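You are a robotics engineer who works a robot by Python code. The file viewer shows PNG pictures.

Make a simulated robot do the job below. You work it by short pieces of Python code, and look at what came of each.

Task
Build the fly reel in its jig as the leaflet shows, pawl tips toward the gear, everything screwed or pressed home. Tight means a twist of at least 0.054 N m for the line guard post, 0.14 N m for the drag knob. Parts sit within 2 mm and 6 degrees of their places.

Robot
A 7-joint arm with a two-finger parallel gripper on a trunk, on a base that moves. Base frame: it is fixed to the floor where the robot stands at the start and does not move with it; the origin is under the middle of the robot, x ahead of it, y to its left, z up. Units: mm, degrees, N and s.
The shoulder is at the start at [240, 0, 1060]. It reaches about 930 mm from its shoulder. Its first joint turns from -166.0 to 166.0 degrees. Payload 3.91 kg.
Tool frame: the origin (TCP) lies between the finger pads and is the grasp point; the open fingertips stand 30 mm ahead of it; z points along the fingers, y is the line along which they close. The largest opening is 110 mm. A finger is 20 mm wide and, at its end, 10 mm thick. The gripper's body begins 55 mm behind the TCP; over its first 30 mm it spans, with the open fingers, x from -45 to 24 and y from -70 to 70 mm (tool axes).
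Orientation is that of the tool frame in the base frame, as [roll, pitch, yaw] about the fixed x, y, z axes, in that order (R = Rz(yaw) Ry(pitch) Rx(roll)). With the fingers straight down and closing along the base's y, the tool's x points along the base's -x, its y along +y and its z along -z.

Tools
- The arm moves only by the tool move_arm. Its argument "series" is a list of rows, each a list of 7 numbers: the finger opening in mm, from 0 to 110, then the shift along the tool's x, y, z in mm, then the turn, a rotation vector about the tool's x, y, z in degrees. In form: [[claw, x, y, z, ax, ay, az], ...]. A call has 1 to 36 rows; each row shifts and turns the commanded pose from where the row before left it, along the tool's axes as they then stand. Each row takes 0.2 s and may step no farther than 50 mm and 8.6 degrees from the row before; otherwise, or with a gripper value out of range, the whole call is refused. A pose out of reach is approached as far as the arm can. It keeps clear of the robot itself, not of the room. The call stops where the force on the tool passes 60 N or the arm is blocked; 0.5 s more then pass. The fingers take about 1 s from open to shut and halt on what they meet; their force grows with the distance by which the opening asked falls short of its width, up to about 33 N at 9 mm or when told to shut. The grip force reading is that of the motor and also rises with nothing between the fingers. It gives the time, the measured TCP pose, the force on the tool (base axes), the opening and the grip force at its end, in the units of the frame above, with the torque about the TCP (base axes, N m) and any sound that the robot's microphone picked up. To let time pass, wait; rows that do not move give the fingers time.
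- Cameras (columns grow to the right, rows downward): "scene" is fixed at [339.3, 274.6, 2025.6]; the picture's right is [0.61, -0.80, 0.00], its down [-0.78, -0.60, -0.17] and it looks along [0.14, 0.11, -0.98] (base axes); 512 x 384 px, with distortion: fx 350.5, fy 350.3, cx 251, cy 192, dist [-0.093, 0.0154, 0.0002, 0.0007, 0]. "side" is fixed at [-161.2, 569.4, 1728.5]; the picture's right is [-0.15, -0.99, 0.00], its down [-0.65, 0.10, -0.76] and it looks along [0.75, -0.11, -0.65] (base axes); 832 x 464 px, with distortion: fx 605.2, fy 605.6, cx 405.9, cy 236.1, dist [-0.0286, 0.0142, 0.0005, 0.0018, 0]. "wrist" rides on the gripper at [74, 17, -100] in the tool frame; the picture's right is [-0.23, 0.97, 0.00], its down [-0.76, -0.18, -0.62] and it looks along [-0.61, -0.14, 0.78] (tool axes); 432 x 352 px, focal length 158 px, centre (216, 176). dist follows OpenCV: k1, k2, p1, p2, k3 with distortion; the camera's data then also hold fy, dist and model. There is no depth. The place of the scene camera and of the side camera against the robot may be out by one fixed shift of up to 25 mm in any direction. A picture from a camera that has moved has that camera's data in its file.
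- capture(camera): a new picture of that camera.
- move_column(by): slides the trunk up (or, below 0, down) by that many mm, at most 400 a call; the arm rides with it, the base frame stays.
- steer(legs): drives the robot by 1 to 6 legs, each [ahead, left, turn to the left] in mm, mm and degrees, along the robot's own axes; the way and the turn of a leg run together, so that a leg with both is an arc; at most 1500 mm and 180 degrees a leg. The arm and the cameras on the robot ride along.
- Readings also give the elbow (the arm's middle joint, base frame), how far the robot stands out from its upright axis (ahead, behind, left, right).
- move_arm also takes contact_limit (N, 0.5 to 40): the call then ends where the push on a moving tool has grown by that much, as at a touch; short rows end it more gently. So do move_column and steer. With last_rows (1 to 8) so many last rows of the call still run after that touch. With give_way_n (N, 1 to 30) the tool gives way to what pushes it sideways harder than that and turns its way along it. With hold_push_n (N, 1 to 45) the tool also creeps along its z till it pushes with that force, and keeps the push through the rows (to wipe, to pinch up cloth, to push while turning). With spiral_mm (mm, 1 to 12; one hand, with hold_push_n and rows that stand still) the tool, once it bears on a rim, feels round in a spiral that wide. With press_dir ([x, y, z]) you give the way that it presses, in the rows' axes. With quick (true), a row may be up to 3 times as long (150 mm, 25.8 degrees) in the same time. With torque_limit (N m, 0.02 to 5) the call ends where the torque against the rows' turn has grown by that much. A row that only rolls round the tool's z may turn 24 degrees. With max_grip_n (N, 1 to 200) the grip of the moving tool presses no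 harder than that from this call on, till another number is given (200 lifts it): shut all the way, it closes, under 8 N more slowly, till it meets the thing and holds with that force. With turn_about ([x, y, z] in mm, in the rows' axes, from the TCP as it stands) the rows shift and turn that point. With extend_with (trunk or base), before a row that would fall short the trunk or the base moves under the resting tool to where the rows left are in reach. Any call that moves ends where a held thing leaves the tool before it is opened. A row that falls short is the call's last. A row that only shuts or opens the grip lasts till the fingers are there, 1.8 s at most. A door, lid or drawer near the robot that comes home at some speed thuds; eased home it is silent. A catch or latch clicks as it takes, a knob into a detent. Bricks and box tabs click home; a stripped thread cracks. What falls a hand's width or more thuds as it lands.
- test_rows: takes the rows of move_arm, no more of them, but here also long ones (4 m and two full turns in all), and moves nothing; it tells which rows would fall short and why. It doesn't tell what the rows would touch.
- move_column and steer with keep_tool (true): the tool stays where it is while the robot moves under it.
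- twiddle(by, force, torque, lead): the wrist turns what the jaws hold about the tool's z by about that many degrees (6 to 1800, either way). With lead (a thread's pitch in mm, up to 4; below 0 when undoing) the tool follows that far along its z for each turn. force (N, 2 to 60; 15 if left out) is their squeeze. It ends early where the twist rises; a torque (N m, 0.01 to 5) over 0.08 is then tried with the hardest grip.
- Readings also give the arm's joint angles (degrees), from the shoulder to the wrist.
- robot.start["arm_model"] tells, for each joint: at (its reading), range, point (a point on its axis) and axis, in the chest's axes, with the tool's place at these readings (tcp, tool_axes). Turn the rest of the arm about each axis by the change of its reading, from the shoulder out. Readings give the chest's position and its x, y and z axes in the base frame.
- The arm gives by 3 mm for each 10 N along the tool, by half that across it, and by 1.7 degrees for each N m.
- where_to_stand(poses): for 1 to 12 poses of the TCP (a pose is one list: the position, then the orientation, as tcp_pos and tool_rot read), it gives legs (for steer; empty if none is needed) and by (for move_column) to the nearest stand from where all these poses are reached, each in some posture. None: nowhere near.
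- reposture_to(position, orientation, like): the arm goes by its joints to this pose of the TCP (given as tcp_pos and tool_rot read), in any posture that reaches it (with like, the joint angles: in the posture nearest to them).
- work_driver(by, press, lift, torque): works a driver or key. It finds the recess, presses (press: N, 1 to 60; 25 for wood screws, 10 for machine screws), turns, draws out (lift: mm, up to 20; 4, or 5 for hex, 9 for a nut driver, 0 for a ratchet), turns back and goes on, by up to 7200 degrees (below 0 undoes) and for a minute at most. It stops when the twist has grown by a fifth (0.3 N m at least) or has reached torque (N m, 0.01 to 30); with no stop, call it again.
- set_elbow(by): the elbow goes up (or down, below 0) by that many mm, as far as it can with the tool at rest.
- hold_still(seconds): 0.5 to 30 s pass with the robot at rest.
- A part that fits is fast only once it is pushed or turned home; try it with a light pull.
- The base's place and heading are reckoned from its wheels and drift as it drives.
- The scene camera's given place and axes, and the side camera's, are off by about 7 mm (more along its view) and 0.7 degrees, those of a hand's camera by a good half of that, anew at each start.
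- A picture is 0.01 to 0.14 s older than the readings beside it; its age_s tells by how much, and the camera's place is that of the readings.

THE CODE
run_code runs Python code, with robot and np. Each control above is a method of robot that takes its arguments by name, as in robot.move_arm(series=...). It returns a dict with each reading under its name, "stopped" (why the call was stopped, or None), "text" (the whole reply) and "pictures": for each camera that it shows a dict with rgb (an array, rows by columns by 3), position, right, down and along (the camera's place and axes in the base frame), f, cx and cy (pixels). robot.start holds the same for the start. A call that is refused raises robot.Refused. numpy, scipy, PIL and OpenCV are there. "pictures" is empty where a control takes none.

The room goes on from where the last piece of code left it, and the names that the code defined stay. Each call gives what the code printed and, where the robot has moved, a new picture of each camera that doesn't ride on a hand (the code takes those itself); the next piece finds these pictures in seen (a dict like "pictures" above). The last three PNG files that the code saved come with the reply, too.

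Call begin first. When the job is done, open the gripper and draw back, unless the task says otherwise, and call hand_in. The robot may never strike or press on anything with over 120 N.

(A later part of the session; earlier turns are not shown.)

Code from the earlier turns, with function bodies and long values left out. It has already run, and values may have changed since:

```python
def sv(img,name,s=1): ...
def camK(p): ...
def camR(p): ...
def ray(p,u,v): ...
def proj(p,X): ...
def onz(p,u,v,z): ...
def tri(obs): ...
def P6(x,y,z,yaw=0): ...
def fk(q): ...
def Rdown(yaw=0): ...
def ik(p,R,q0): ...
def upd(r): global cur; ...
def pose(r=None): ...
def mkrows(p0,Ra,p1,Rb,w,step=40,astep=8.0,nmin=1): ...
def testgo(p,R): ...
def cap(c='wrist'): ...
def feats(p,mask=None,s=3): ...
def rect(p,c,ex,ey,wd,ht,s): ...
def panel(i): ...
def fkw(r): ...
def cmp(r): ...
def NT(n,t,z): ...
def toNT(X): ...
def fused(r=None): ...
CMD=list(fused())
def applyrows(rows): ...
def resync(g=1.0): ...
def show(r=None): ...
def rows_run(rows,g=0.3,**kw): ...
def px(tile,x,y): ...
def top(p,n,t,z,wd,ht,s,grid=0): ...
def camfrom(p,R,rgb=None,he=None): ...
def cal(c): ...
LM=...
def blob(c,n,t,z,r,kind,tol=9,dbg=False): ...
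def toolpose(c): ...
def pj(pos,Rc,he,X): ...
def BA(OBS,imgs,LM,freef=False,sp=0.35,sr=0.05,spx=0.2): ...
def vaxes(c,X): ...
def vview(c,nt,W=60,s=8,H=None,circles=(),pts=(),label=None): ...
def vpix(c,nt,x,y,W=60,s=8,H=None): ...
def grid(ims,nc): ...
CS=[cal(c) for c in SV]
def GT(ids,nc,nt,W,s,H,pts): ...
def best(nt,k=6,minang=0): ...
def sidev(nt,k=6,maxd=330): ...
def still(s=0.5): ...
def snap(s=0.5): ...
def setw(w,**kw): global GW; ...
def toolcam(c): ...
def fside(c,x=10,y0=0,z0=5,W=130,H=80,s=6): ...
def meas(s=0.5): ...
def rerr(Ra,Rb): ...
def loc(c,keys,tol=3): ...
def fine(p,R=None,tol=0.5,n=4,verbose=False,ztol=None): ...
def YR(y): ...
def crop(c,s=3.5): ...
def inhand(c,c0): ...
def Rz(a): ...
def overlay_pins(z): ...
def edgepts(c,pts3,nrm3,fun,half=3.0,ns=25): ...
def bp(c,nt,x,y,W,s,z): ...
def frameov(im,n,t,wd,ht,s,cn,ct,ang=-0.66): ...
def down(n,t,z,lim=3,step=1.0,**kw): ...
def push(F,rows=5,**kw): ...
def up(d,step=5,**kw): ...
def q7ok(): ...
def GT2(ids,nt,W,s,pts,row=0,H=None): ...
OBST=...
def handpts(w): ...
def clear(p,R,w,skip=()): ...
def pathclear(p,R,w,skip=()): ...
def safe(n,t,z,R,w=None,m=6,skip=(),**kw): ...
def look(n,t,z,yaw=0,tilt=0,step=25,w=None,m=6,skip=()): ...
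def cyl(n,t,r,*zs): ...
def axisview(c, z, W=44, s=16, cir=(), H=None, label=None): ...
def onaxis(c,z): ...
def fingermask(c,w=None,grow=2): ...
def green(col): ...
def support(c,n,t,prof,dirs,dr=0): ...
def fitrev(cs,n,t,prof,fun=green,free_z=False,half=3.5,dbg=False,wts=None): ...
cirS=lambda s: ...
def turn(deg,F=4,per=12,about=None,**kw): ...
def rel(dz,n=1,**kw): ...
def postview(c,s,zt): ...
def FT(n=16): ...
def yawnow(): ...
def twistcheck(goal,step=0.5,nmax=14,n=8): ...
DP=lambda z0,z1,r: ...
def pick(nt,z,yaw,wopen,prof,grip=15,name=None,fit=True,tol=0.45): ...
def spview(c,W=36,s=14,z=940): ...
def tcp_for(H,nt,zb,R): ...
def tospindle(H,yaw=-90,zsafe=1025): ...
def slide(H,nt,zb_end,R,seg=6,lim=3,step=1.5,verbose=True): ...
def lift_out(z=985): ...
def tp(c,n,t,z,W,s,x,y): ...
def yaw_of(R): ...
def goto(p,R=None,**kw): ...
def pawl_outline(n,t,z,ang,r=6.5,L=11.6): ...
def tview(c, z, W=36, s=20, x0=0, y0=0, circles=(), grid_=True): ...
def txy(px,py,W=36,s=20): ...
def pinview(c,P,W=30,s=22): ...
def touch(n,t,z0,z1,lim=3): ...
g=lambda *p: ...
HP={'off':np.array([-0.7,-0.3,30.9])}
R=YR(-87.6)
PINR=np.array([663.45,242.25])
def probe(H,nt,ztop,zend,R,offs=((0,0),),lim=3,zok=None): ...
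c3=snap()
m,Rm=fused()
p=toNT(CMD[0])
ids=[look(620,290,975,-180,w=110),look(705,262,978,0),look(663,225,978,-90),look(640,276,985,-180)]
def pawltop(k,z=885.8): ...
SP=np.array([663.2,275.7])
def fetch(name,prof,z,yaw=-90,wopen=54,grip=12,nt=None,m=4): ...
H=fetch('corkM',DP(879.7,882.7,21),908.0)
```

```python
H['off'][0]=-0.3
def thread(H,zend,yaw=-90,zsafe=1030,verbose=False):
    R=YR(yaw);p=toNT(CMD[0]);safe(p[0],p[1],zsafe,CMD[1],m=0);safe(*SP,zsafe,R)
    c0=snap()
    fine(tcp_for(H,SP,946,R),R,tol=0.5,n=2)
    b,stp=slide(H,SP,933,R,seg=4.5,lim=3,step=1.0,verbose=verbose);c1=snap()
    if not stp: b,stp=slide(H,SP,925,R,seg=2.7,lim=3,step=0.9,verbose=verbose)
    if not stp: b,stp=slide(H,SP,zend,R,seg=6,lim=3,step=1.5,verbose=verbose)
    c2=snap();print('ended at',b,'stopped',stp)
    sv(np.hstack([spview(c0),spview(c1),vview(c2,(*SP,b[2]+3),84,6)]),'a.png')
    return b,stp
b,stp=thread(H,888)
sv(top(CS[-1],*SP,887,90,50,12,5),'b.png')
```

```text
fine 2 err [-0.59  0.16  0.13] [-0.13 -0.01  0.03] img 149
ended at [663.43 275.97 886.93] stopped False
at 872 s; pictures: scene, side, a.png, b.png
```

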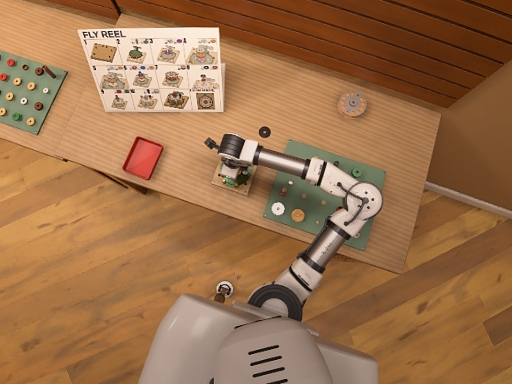

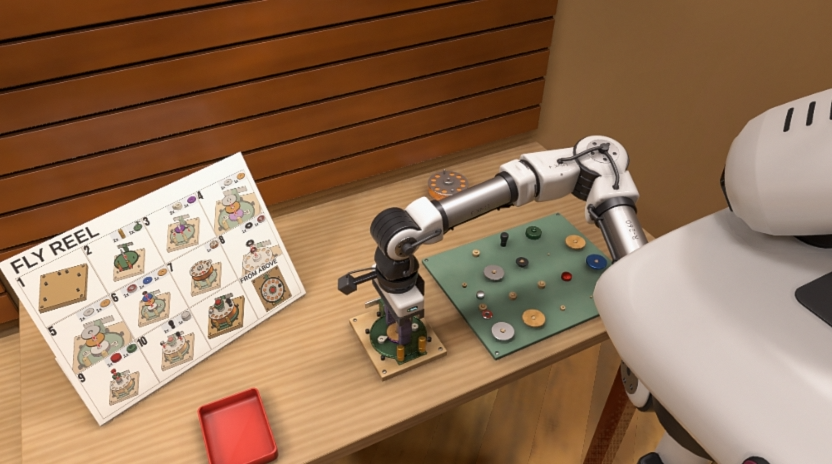

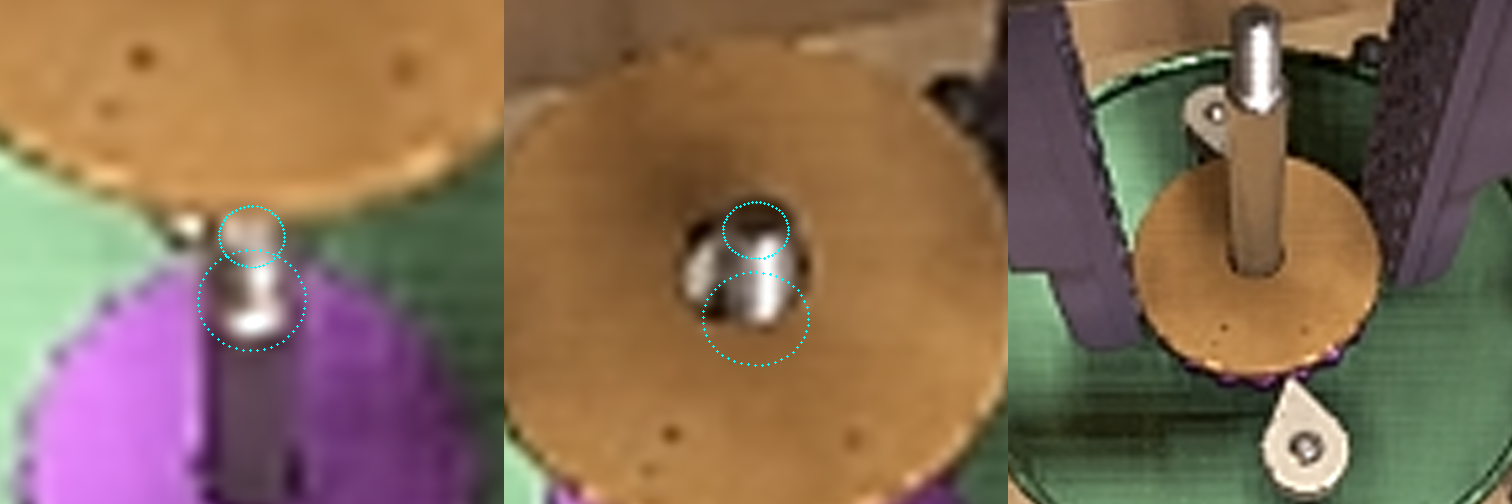

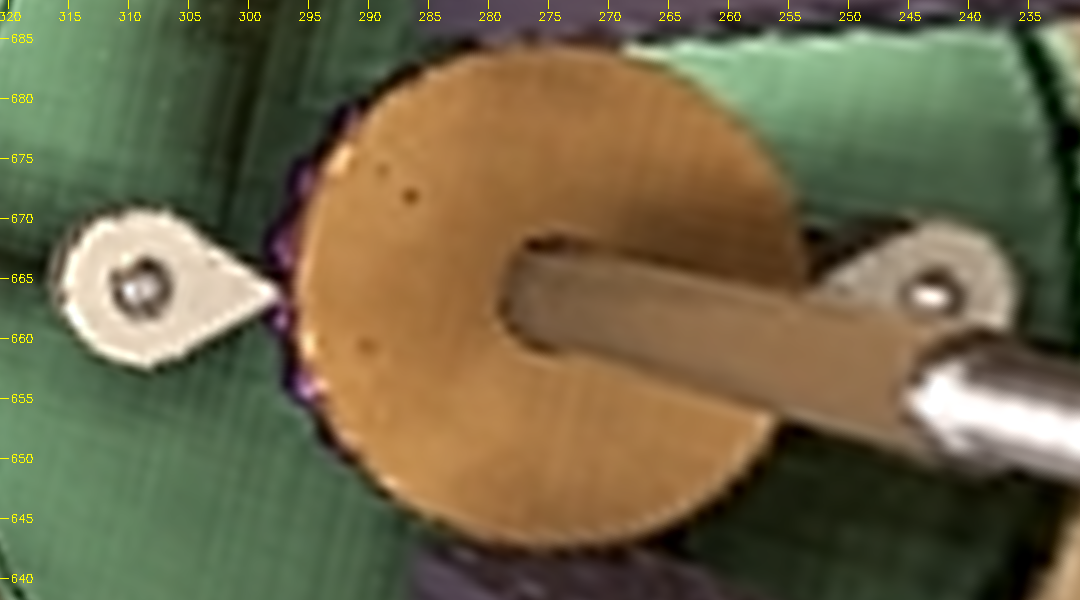

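```python
def release(H,zend,wopen=50,lim=2.5,zview=None):
    R=CMD[1].copy()
    b,stp=slide(H,SP,zend,R,seg=2.5,lim=lim,step=0.6)
    setw(wopen);c=snap();lift_out(990);c2=snap();zv=zview or zend
    return np.hstack([vview(k,(*SP,zv),84,8,70,circles=cyl(*SP,21,zv)) for k in (c,c2)])
im=release(H,884.0,zview=886);sv(im,'b.png')
H=fetch('silverF',DP(879.7,881.0,21),906.6)
```

```text
bottom [663.65 275.56 885.99] F [-0.5, 0.1, 0.3] STOP
fine 4 err [ 0.22 -1.09 -0.05] [-0.15 -0.01  0.06] img 154
fit [719.11  32.66   0.69   0.  ] n [48] rms 0.21
clear (np.float64(22.9), 'st2')
fine 4 err [ 0.24  0.54 -0.97] [-0.15 -0.05  0.09] img 155
fit [719.12  33.27   0.6    0.  ] n [38] rms 0.23
offset in tool [ 0.14 -0.23 25.93]
t 895.5 NT [718.93  33.41 905.87] rot [-180.0, 0.1, 107.7] F [1.1, -0.3, -0.3] T [0.01, 0.02, -0.01] w 40.8 gf 9.9 q [62, 96, -86, 120, -83, 90, -31] ez 1104.0 stop None
t 898.3 NT [718.54  33.15 946.05] rot [-180.0, 0.1, 107.7] F [-0.3, 0.7, -0.2] T [-0.01, 0.0, 0.01] w 40.8 gf 9.8 q [62, 99, -81, 119, -78, 93, -32] ez 1124.5 stop None
at 898 s; pictures: scene, side, b.png, a.png
```

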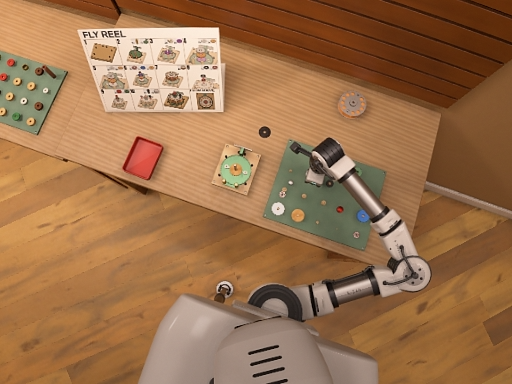

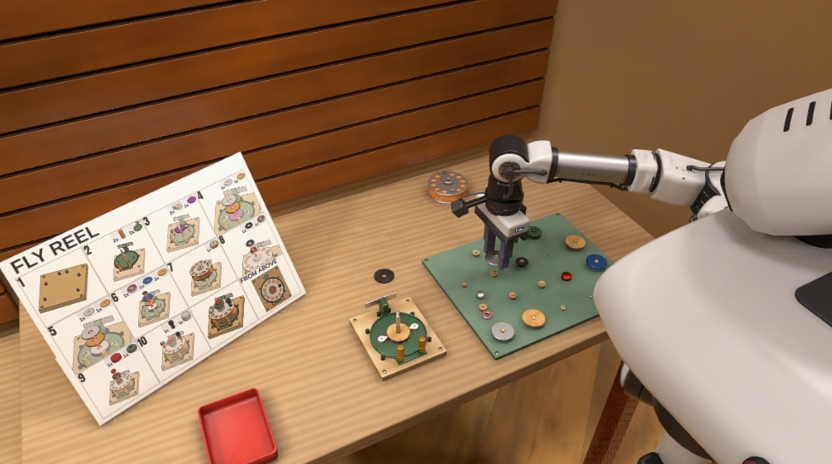

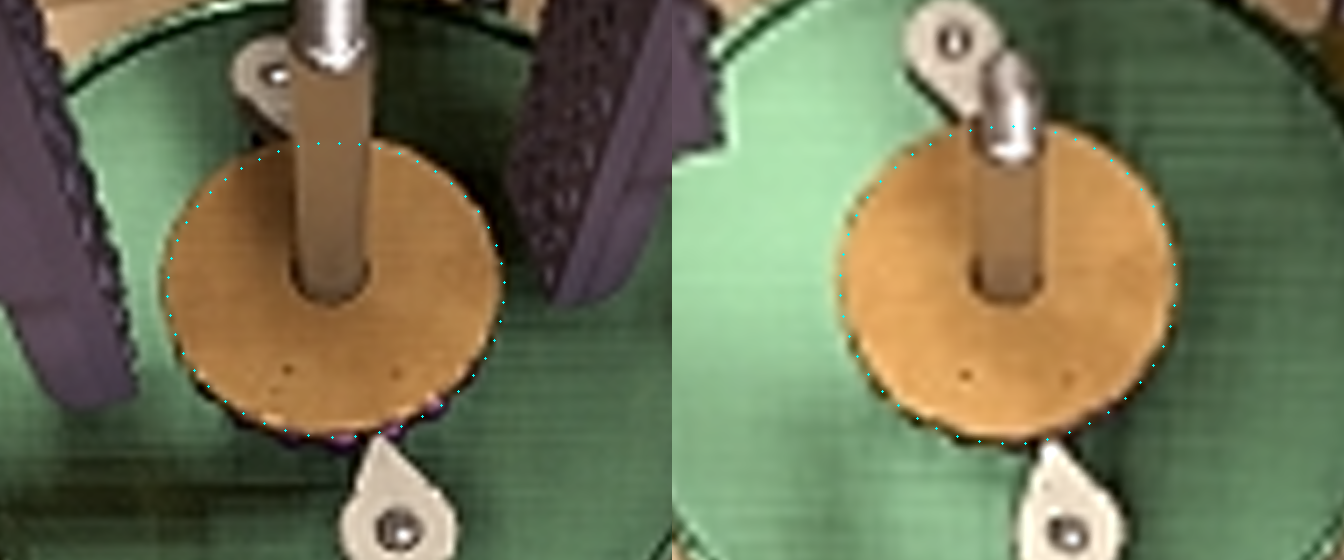

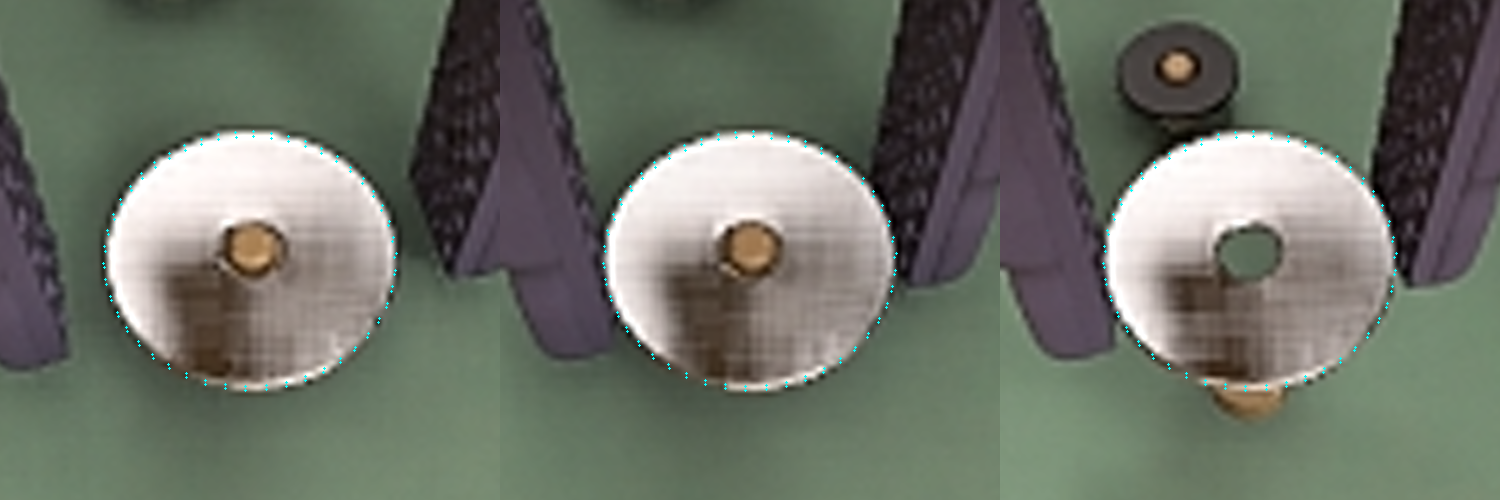

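```python
b,stp=thread(H,892.5)
assert not stp
im=release(H,890.0,zview=888);sv(im,'b.png')
import shutil;shutil.copy('a.png','c.png')
H=fetch('corkN',DP(879.7,882.0,21),907.8)
```

```text
fine 2 err [-0.54  0.1  -0.21] [0.12 0.22 0.05] img 159
ended at [662.67 275.92 941.16] stopped True
Traceback (most recent call last):
  File "code77", line 3, in <module>
    assert not stp
           ^^^^^^^
AssertionError
at 909 s; pictures: scene, side, a.png
```

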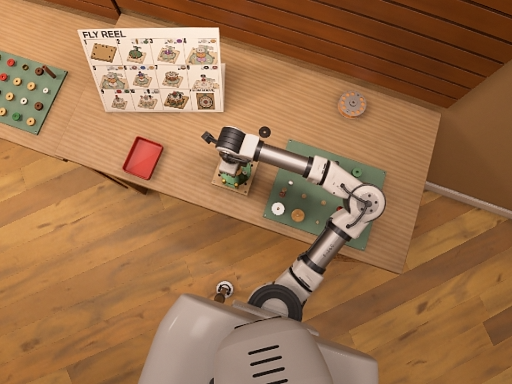

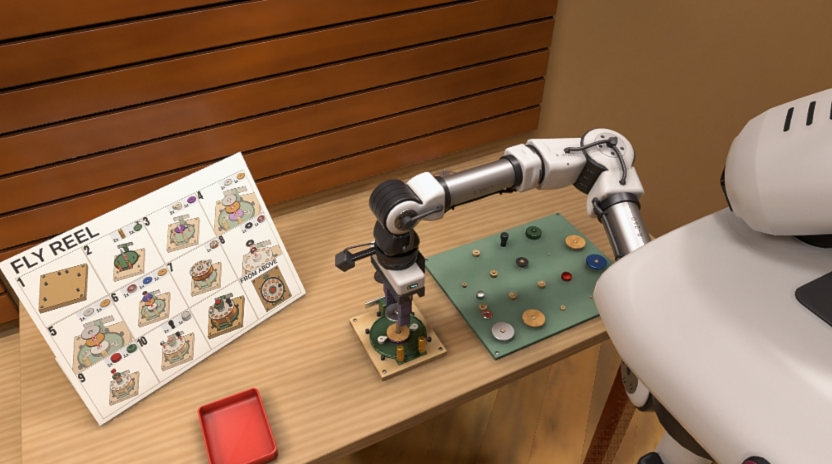

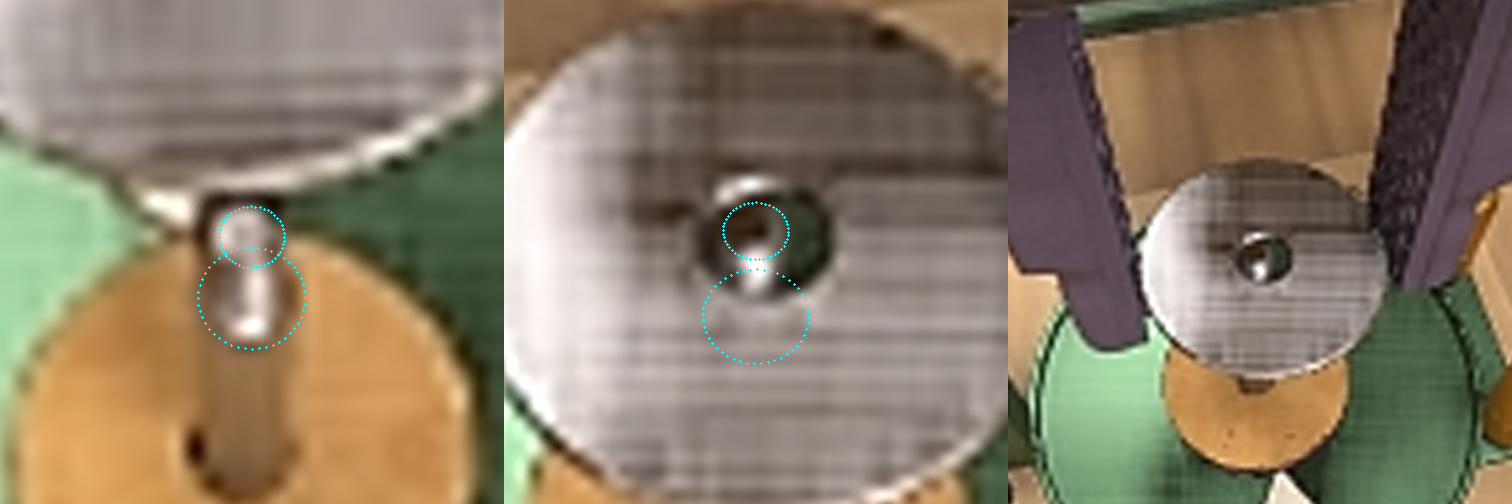

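```python
SP=np.array([663.65,275.6])
def cont(H,zend,R=None,verbose=False):
    R=YR(-90) if R is None else R
    for k in range(3):
        z=toNT(CMD[0]+CMD[1]@H['off'])[2];stp=False
        if z>926: b,stp=slide(H,SP,925,R,seg=2.7,lim=3,step=0.9,verbose=verbose)
        if not stp: b,stp=slide(H,SP,zend,R,seg=6,lim=3,step=1.5,verbose=verbose)
        if not stp: break
    c2=snap();print('ended at',b,'stopped',stp);return b,stp,c2
b,stp,c2=cont(H,892.5,verbose=True)
sv(vview(c2,(*SP,b[2]+3),84,6),'c.png')
assert not stp
im=release(H,890.0,zview=888);sv(im,'b.png')
H=fetch('corkN',DP(879.7,882.0,21),907.8)
```

```text
bottom [662.45 277.15 939.27] F [0.9, -0.2, 0.1] 
   bottom [663.92 276.39 936.05] F [0.6, 0.2, -0.5] 
   bottom [663.92 276.38 932.83] F [0.4, -0.3, 0.1] 
   bottom [663.41 274.85 929.69] F [-0.5, 0.3, 0.1] 
   bottom [663.61 275.39 927.26] F [0.0, 0.3, -0.2] 
   bottom [663.7  275.43 924.7 ] F [0.4, 0.4, -1.1] 
   bottom [663.59 275.98 918.19] F [0.8, -0.7, 0.2] 
   bottom [664.07 275.7  912.61] F [-0.3, 0.4, -0.3] 
   bottom [662.53 275.72 906.69] F [-0.6, -0.6, -0.1] 
   bottom [663.92 276.08 900.72] F [-0.8, -0.8, 0.8] 
   bottom [664.39 276.09 894.26] F [-0.3, 0.4, 0.9] 
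   bottom [662.67 276.   893.03] F [0.6, -0.1, -0.1] 
ended at [662.67 276.   893.03] stopped False
   bottom [663.61 274.58 889.94] F [-0.7, 0.3, -0.2] 
   bottom [663.4  275.48 889.9 ] F [0.0, 0.6, 0.9] 
fine 0 err [0.19 0.64 0.09] [-0.1  -0.25 -0.01] img 165
fit [583.29  34.75   1.32   0.  ] n [47] rms 0.09
clear (np.float64(42.7), 'silverN')
fine 1 err [-0.22  0.11 -0.07] [-0.16 -0.14  0.06] img 166
fit [582.91  35.48   1.15   0.  ] n [36] rms 0.07
offset in tool [ 0.71 -0.21 28.02]
fine 1 err [-0.01  0.02 -0.37] [-0.16 -0.15  0.02] img 167
fit [582.92  34.69   1.29   0.  ] n [36] rms 0.07
offset in tool [-0.72 -0.01 27.73]
t 941.7 NT [582.77  35.31 907.47] rot [179.9, 0.2, 107.7] F [-0.2, -0.3, 0.4] T [0.02, 0.01, -0.03] w 40.7 gf 9.9 q [75, 95, -81, 145, -80, 92, -19] ez 1094.3 stop None
t 944.5 NT [583.52  34.62 947.06] rot [179.9, 0.2, 107.7] F [-0.2, 0.1, -0.3] T [-0.01, 0.0, -0.03] w 40.7 gf 9.5 q [75, 97, -73, 143, -73, 94, -20] ez 1114.6 stop None
at 945 s; pictures: scene, side, c.png, b.png, a.png
```

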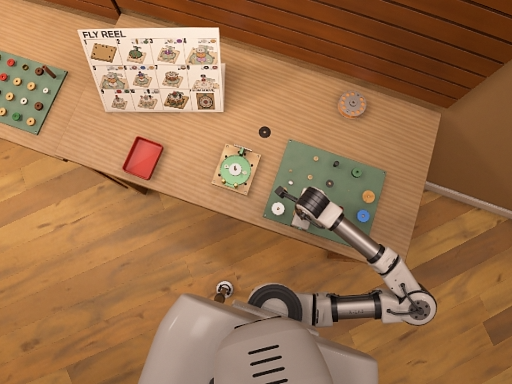

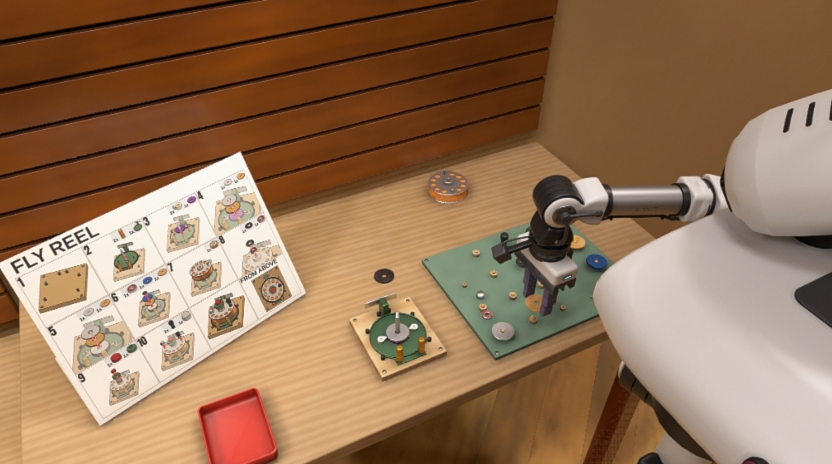

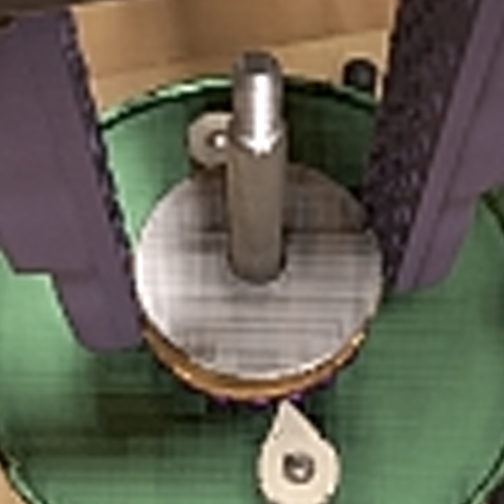

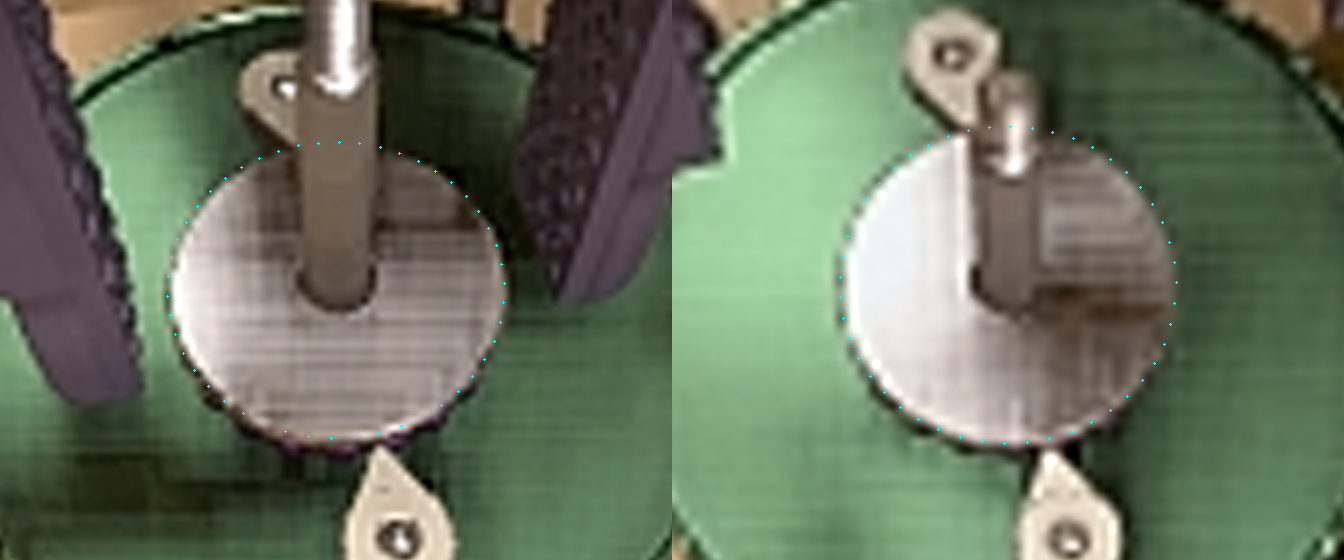

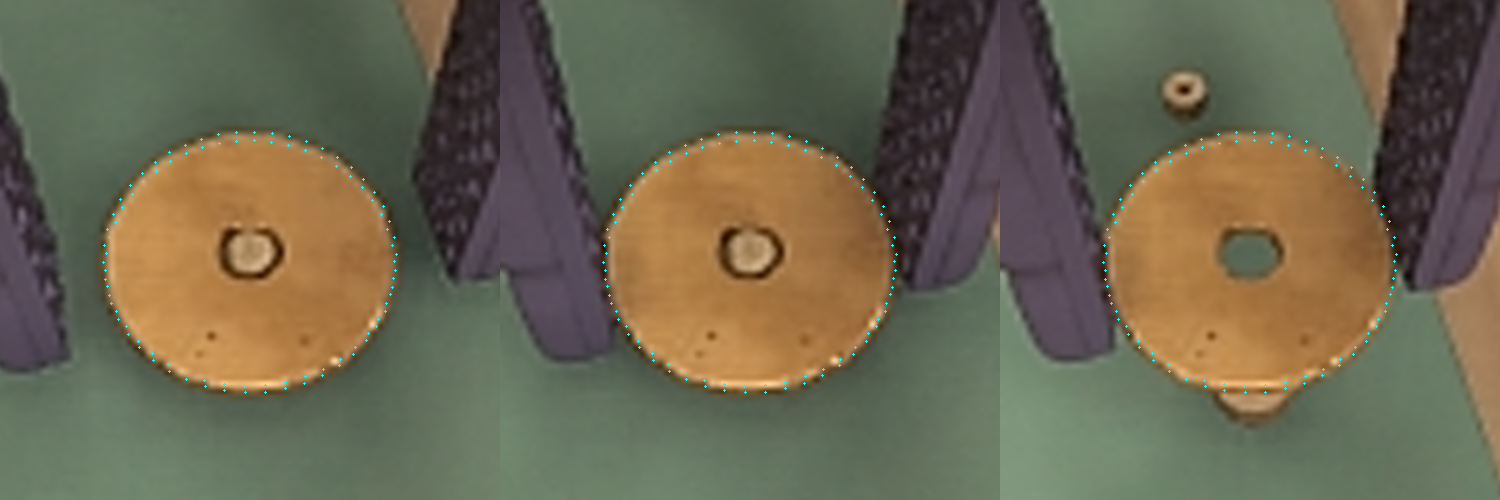

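```python
SP=np.array([663.4,275.8])
def put(H,zrel,zview):
    b,stp=thread(H,zrel+2.5);shutil.copy('a.png','c.png')
    if stp:
        b,stp,c2=cont(H,zrel+2.5)
    assert not stp
    im=release(H,zrel,zview=zview);sv(im,'b.png')
put(H,889.5,889.7)
H=fetch('silverN',DP(879.7,881.0,21),906.6)
```

```text
fine 2 err [ 0.81 -0.35  0.16] [ 0.11  0.22 -0.03] img 171
ended at [663.28 275.18 891.5 ] stopped False
Traceback (most recent call last):
  File "code79", line 9, in <module>
    put(H,889.5,889.7)
    ~~~^^^^^^^^^^^^^^^
  File "code79", line 4, in put
    b,stp=thread(H,zrel+2.5);shutil.copy('a.png','c.png')
                             ^^^^^^
NameError: name 'shutil' is not defined. Did you forget to import 'shutil'?
at 969 s; pictures: scene, side, a.png
```

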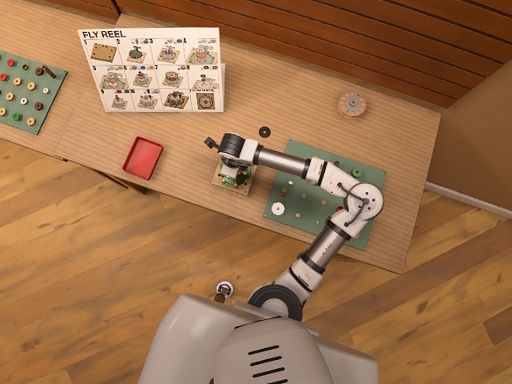

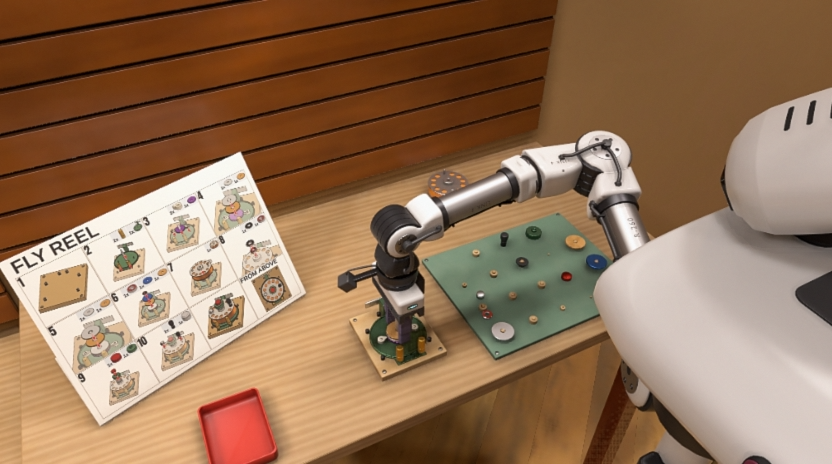

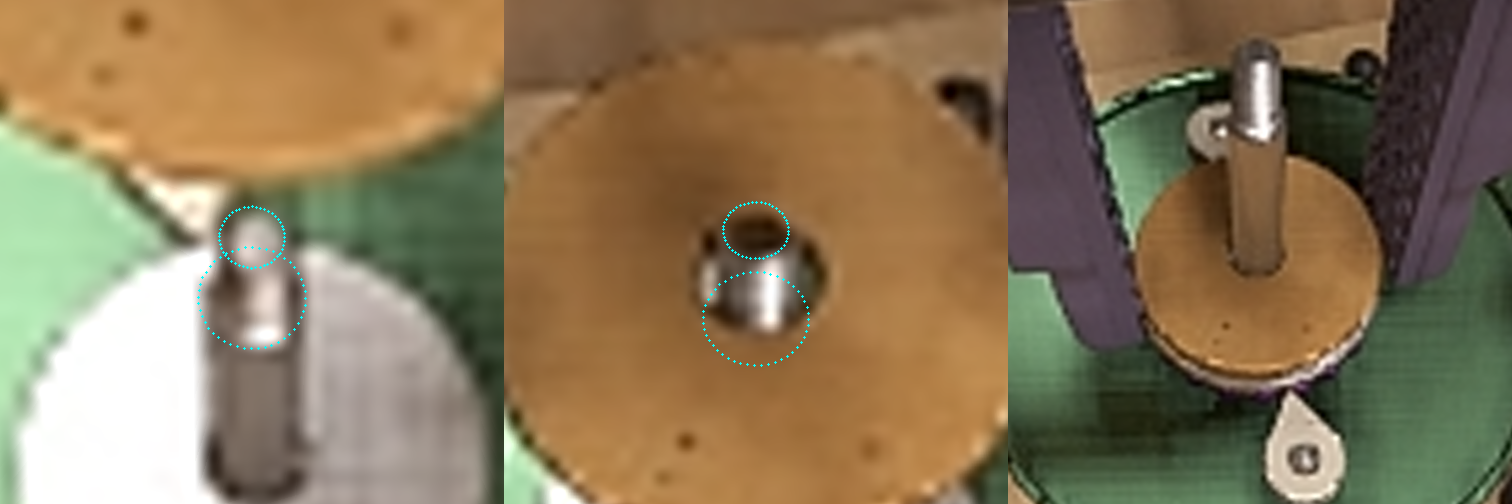

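```python
import shutil
im=release(H,889.5,zview=889.7);sv(im,'b.png')
H=fetch('silverN',DP(879.7,881.0,21),906.6)
```

```text
bottom [663.95 275.37 889.5 ] F [0.7, 0.0, 0.2] 
fine 1 err [-0.53 -0.59 -0.65] [-0.29 -0.07 -0.09] img 176
fit [583.78 102.24   0.54   0.  ] n [47] rms 0.2
clear (np.float64(23.2), 'st1')
fine 4 err [0.4  0.33 0.49] [ 0.11  0.27 -0.03] img 177
fit [584.34 101.99   0.68   0.  ] n [40] rms 0.2
offset in tool [-0.66  0.28 27.39]
t 987.7 NT [583.98 102.47 906.95] rot [-179.7, -0.1, 107.7] F [-0.2, 0.2, -0.4] T [-0.01, 0.01, 0.0] w 40.8 gf 10.1 q [61, 99, -82, 144, -78, 87, -7] ez 1122.9 stop None
t 990.6 NT [583.14 102.65 946.19] rot [-179.7, -0.1, 107.7] F [0.4, -0.5, 0.8] T [-0.01, -0.02, -0.03] w 40.8 gf 10.2 q [62, 101, -75, 142, -72, 90, -8] ez 1140.3 stop None
at 991 s; pictures: scene, side, b.png, a.png
```

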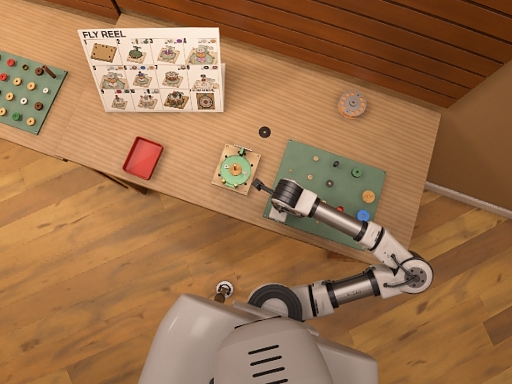

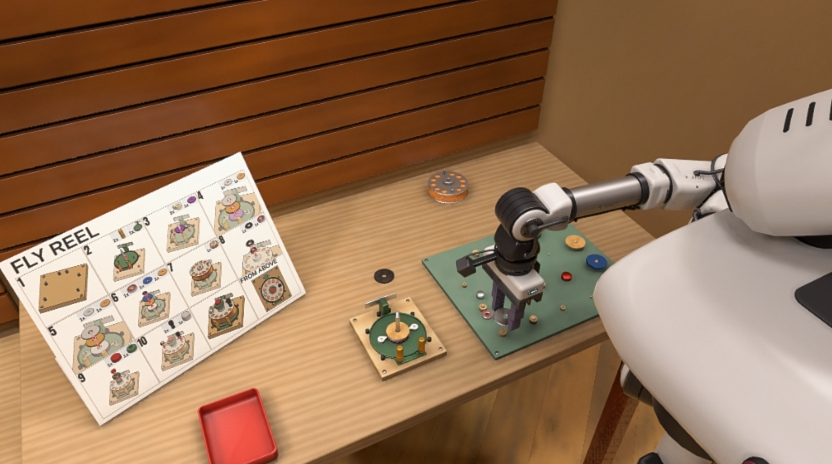

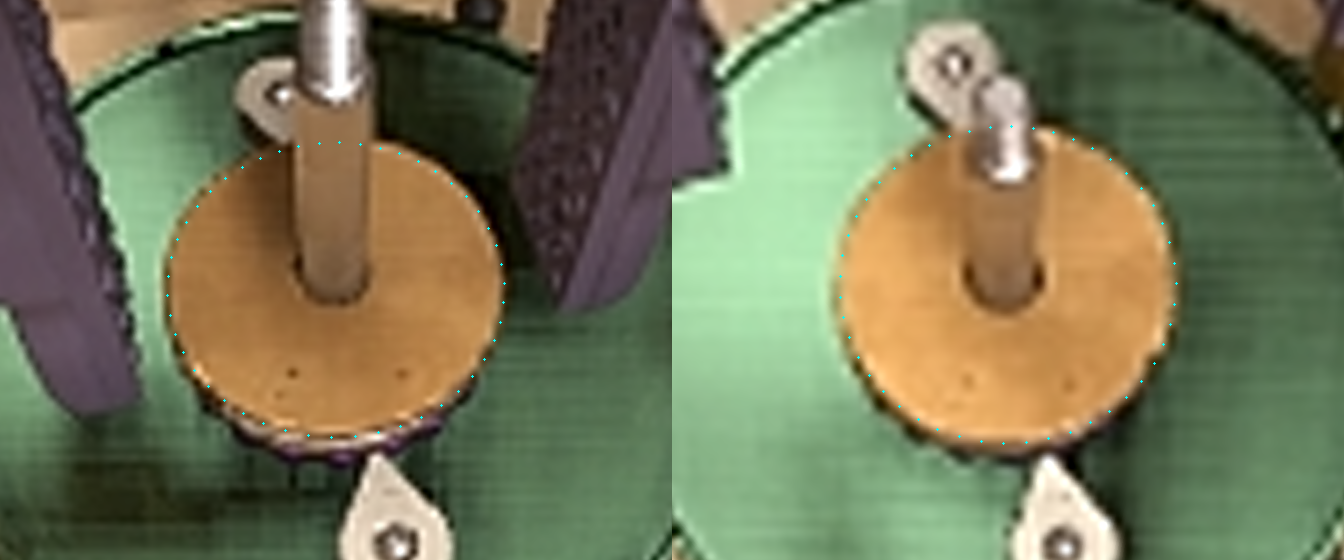

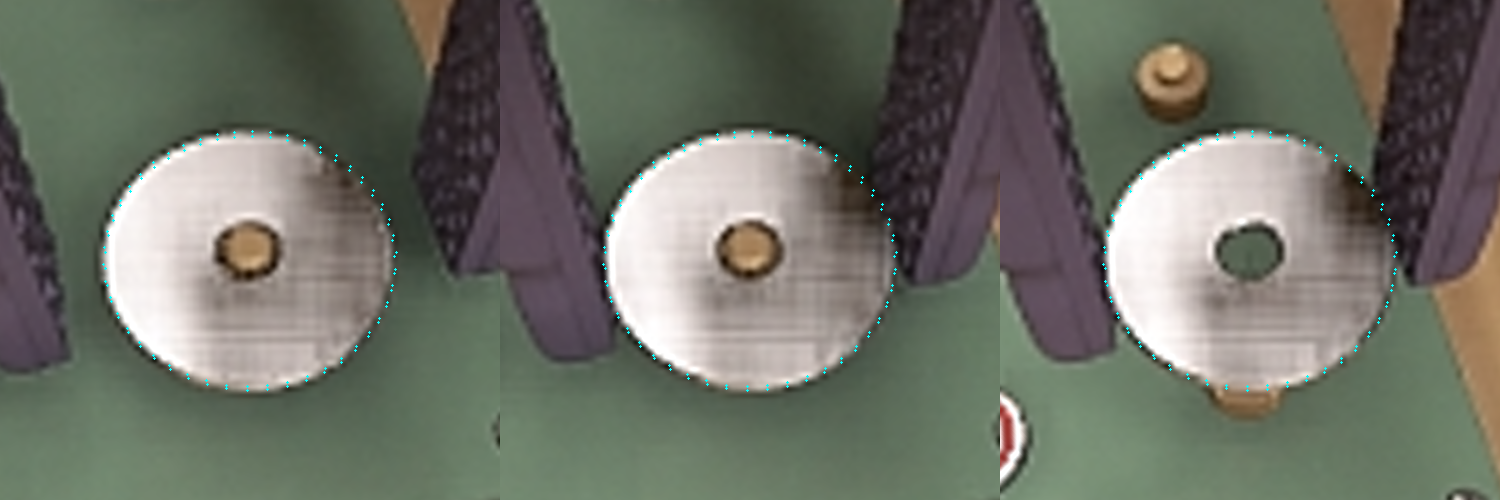

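```python
put(H,892.3,891)
H=fetch('corkF',DP(879.7,882.0,21),907.6,yaw=-90)
```

```text
fine 1 err [-0.13  0.13 -0.59] [ 0.22 -0.05 -0.08] img 181
ended at [663.56 276.32 894.81] stopped False
   bottom [663.46 276.8  893.06] F [0.6, 0.2, 0.2] 
fine 1 err [-0.45 -0.21 -0.36] [ 0.1  -0.13 -0.03] img 186
fit [ 717.07 -171.08    1.3     0.  ] n [45] rms 0.1
clear (np.float64(10.1), 'blue')
fine 4 err [ 0.27 -0.2  -0.14] [ 0.15 -0.15 -0.04] img 187
fit [ 717.12 -170.9     1.24    0.  ] n [39] rms 0.09
offset in tool [ 0.34 -0.32 27.76]
t 1034.7 NT [ 717.62 -171.56  907.49] rot [179.7, -0.1, 107.6] F [0.1, 0.0, 0.6] T [0.01, 0.0, -0.01] w 40.7 gf 9.7 q [83, 96, -86, 110, -84, 91, -62] ez 1101.9 stop None
t 1037.6 NT [ 717.59 -170.59  947.75] rot [179.7, 0.0, 107.6] F [-0.2, -0.5, 0.4] T [0.0, -0.02, 0.01] w 40.7 gf 10.0 q [83, 98, -82, 109, -80, 94, -62] ez 1121.0 stop None
at 1038 s; pictures: scene, side, c.png, b.png, a.png
```

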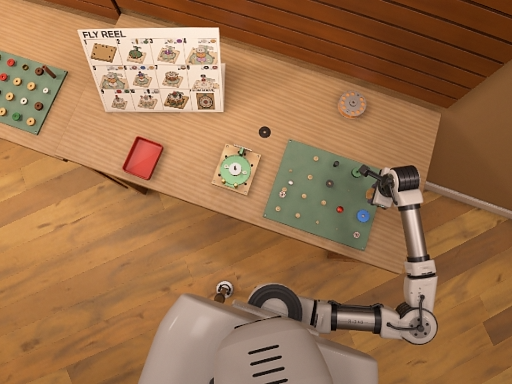

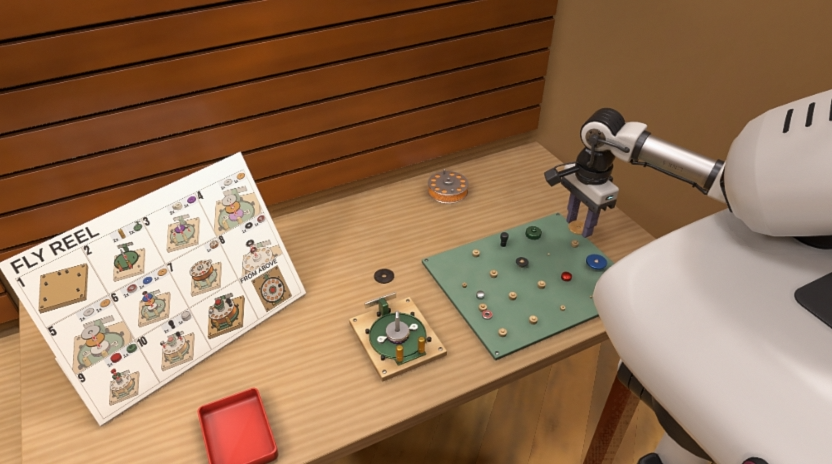

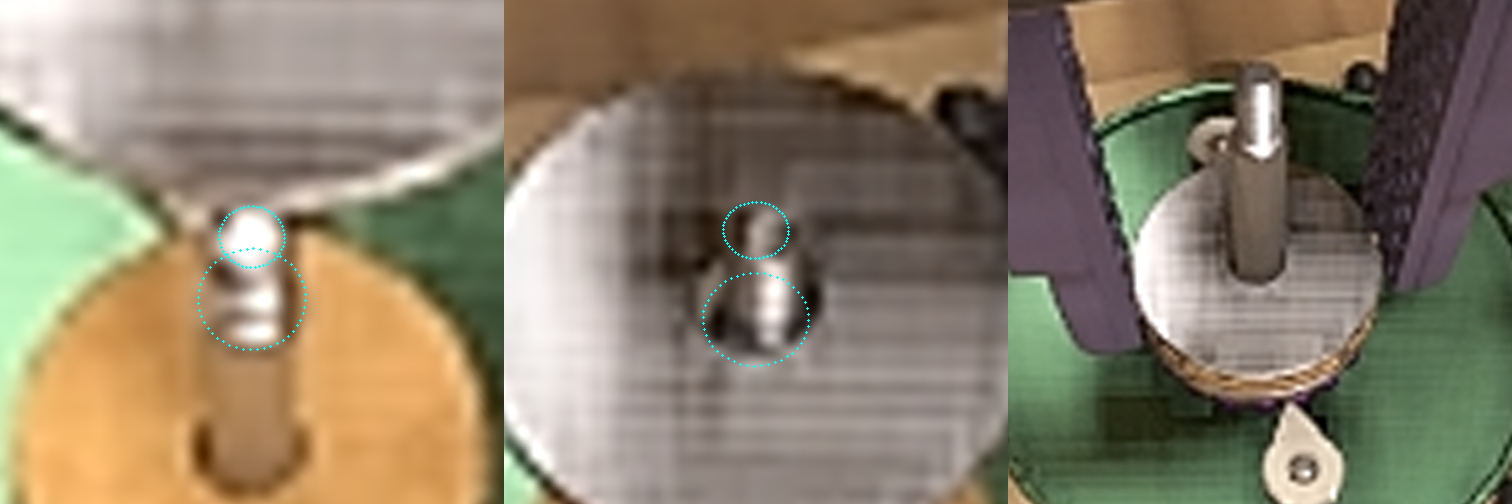

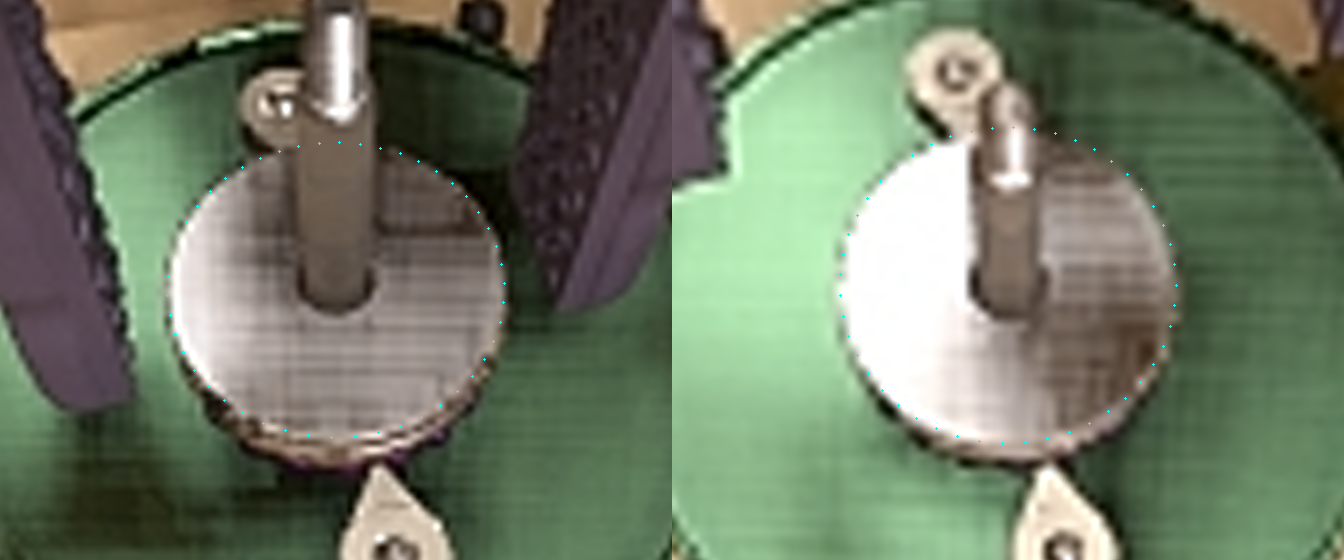

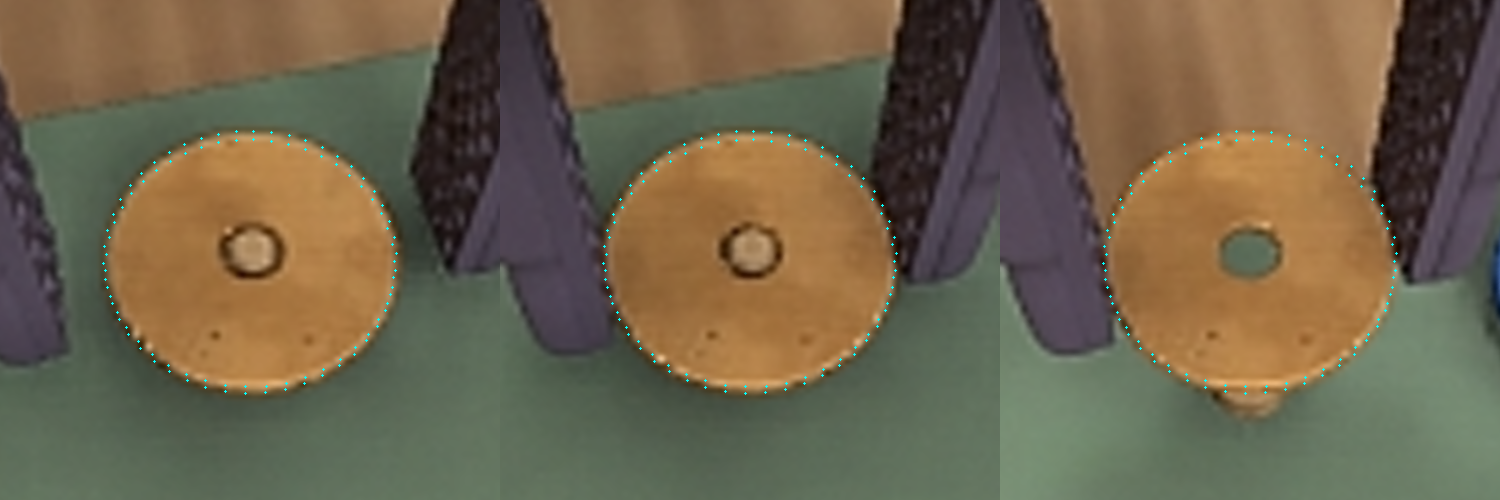

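```python
SP=np.array([663.3,276.0])
put(H,893.0,893)
H=fetch('blue',DP(879.7,884.0,21),908.0,yaw=-90)
```

```text
fine 2 err [0.09 0.12 0.28] [ 0.07 -0.18 -0.01] img 191
ended at [662.83 275.93 895.06] stopped False
   bottom [662.98 275.73 894.68] F [-0.4, 0.1, 0.0] STOP
fine 2 err [-0.49 -0.53  0.68] [-0.07  0.19  0.01] img 196
fit [ 648.29 -171.25    0.79    0.  ] n [45] rms 0.09
clear (np.float64(62.2), 'red')
fine 3 err [-0.08 -0.03  0.49] [-0.04  0.15 -0.05] img 197
fit [ 648.72 -171.09    0.74    0.  ] n [37] rms 0.11
offset in tool [ 0.19  0.59 28.79]
t 1084.6 NT [ 647.99 -171.38  908.64] rot [-179.8, 0.0, 107.6] F [-0.4, 0.2, 0.3] T [0.01, -0.03, -0.03] w 40.9 gf 9.6 q [93, 96, -85, 122, -82, 91, -61] ez 1102.5 stop None
t 1087.7 NT [ 648.01 -171.29  947.68] rot [-179.8, 0.0, 107.6] F [0.4, 0.2, -0.2] T [0.0, -0.03, -0.03] w 40.9 gf 10.0 q [93, 99, -80, 120, -78, 94, -61] ez 1123.7 stop None
at 1088 s; pictures: scene, side, c.png, b.png, a.png
```

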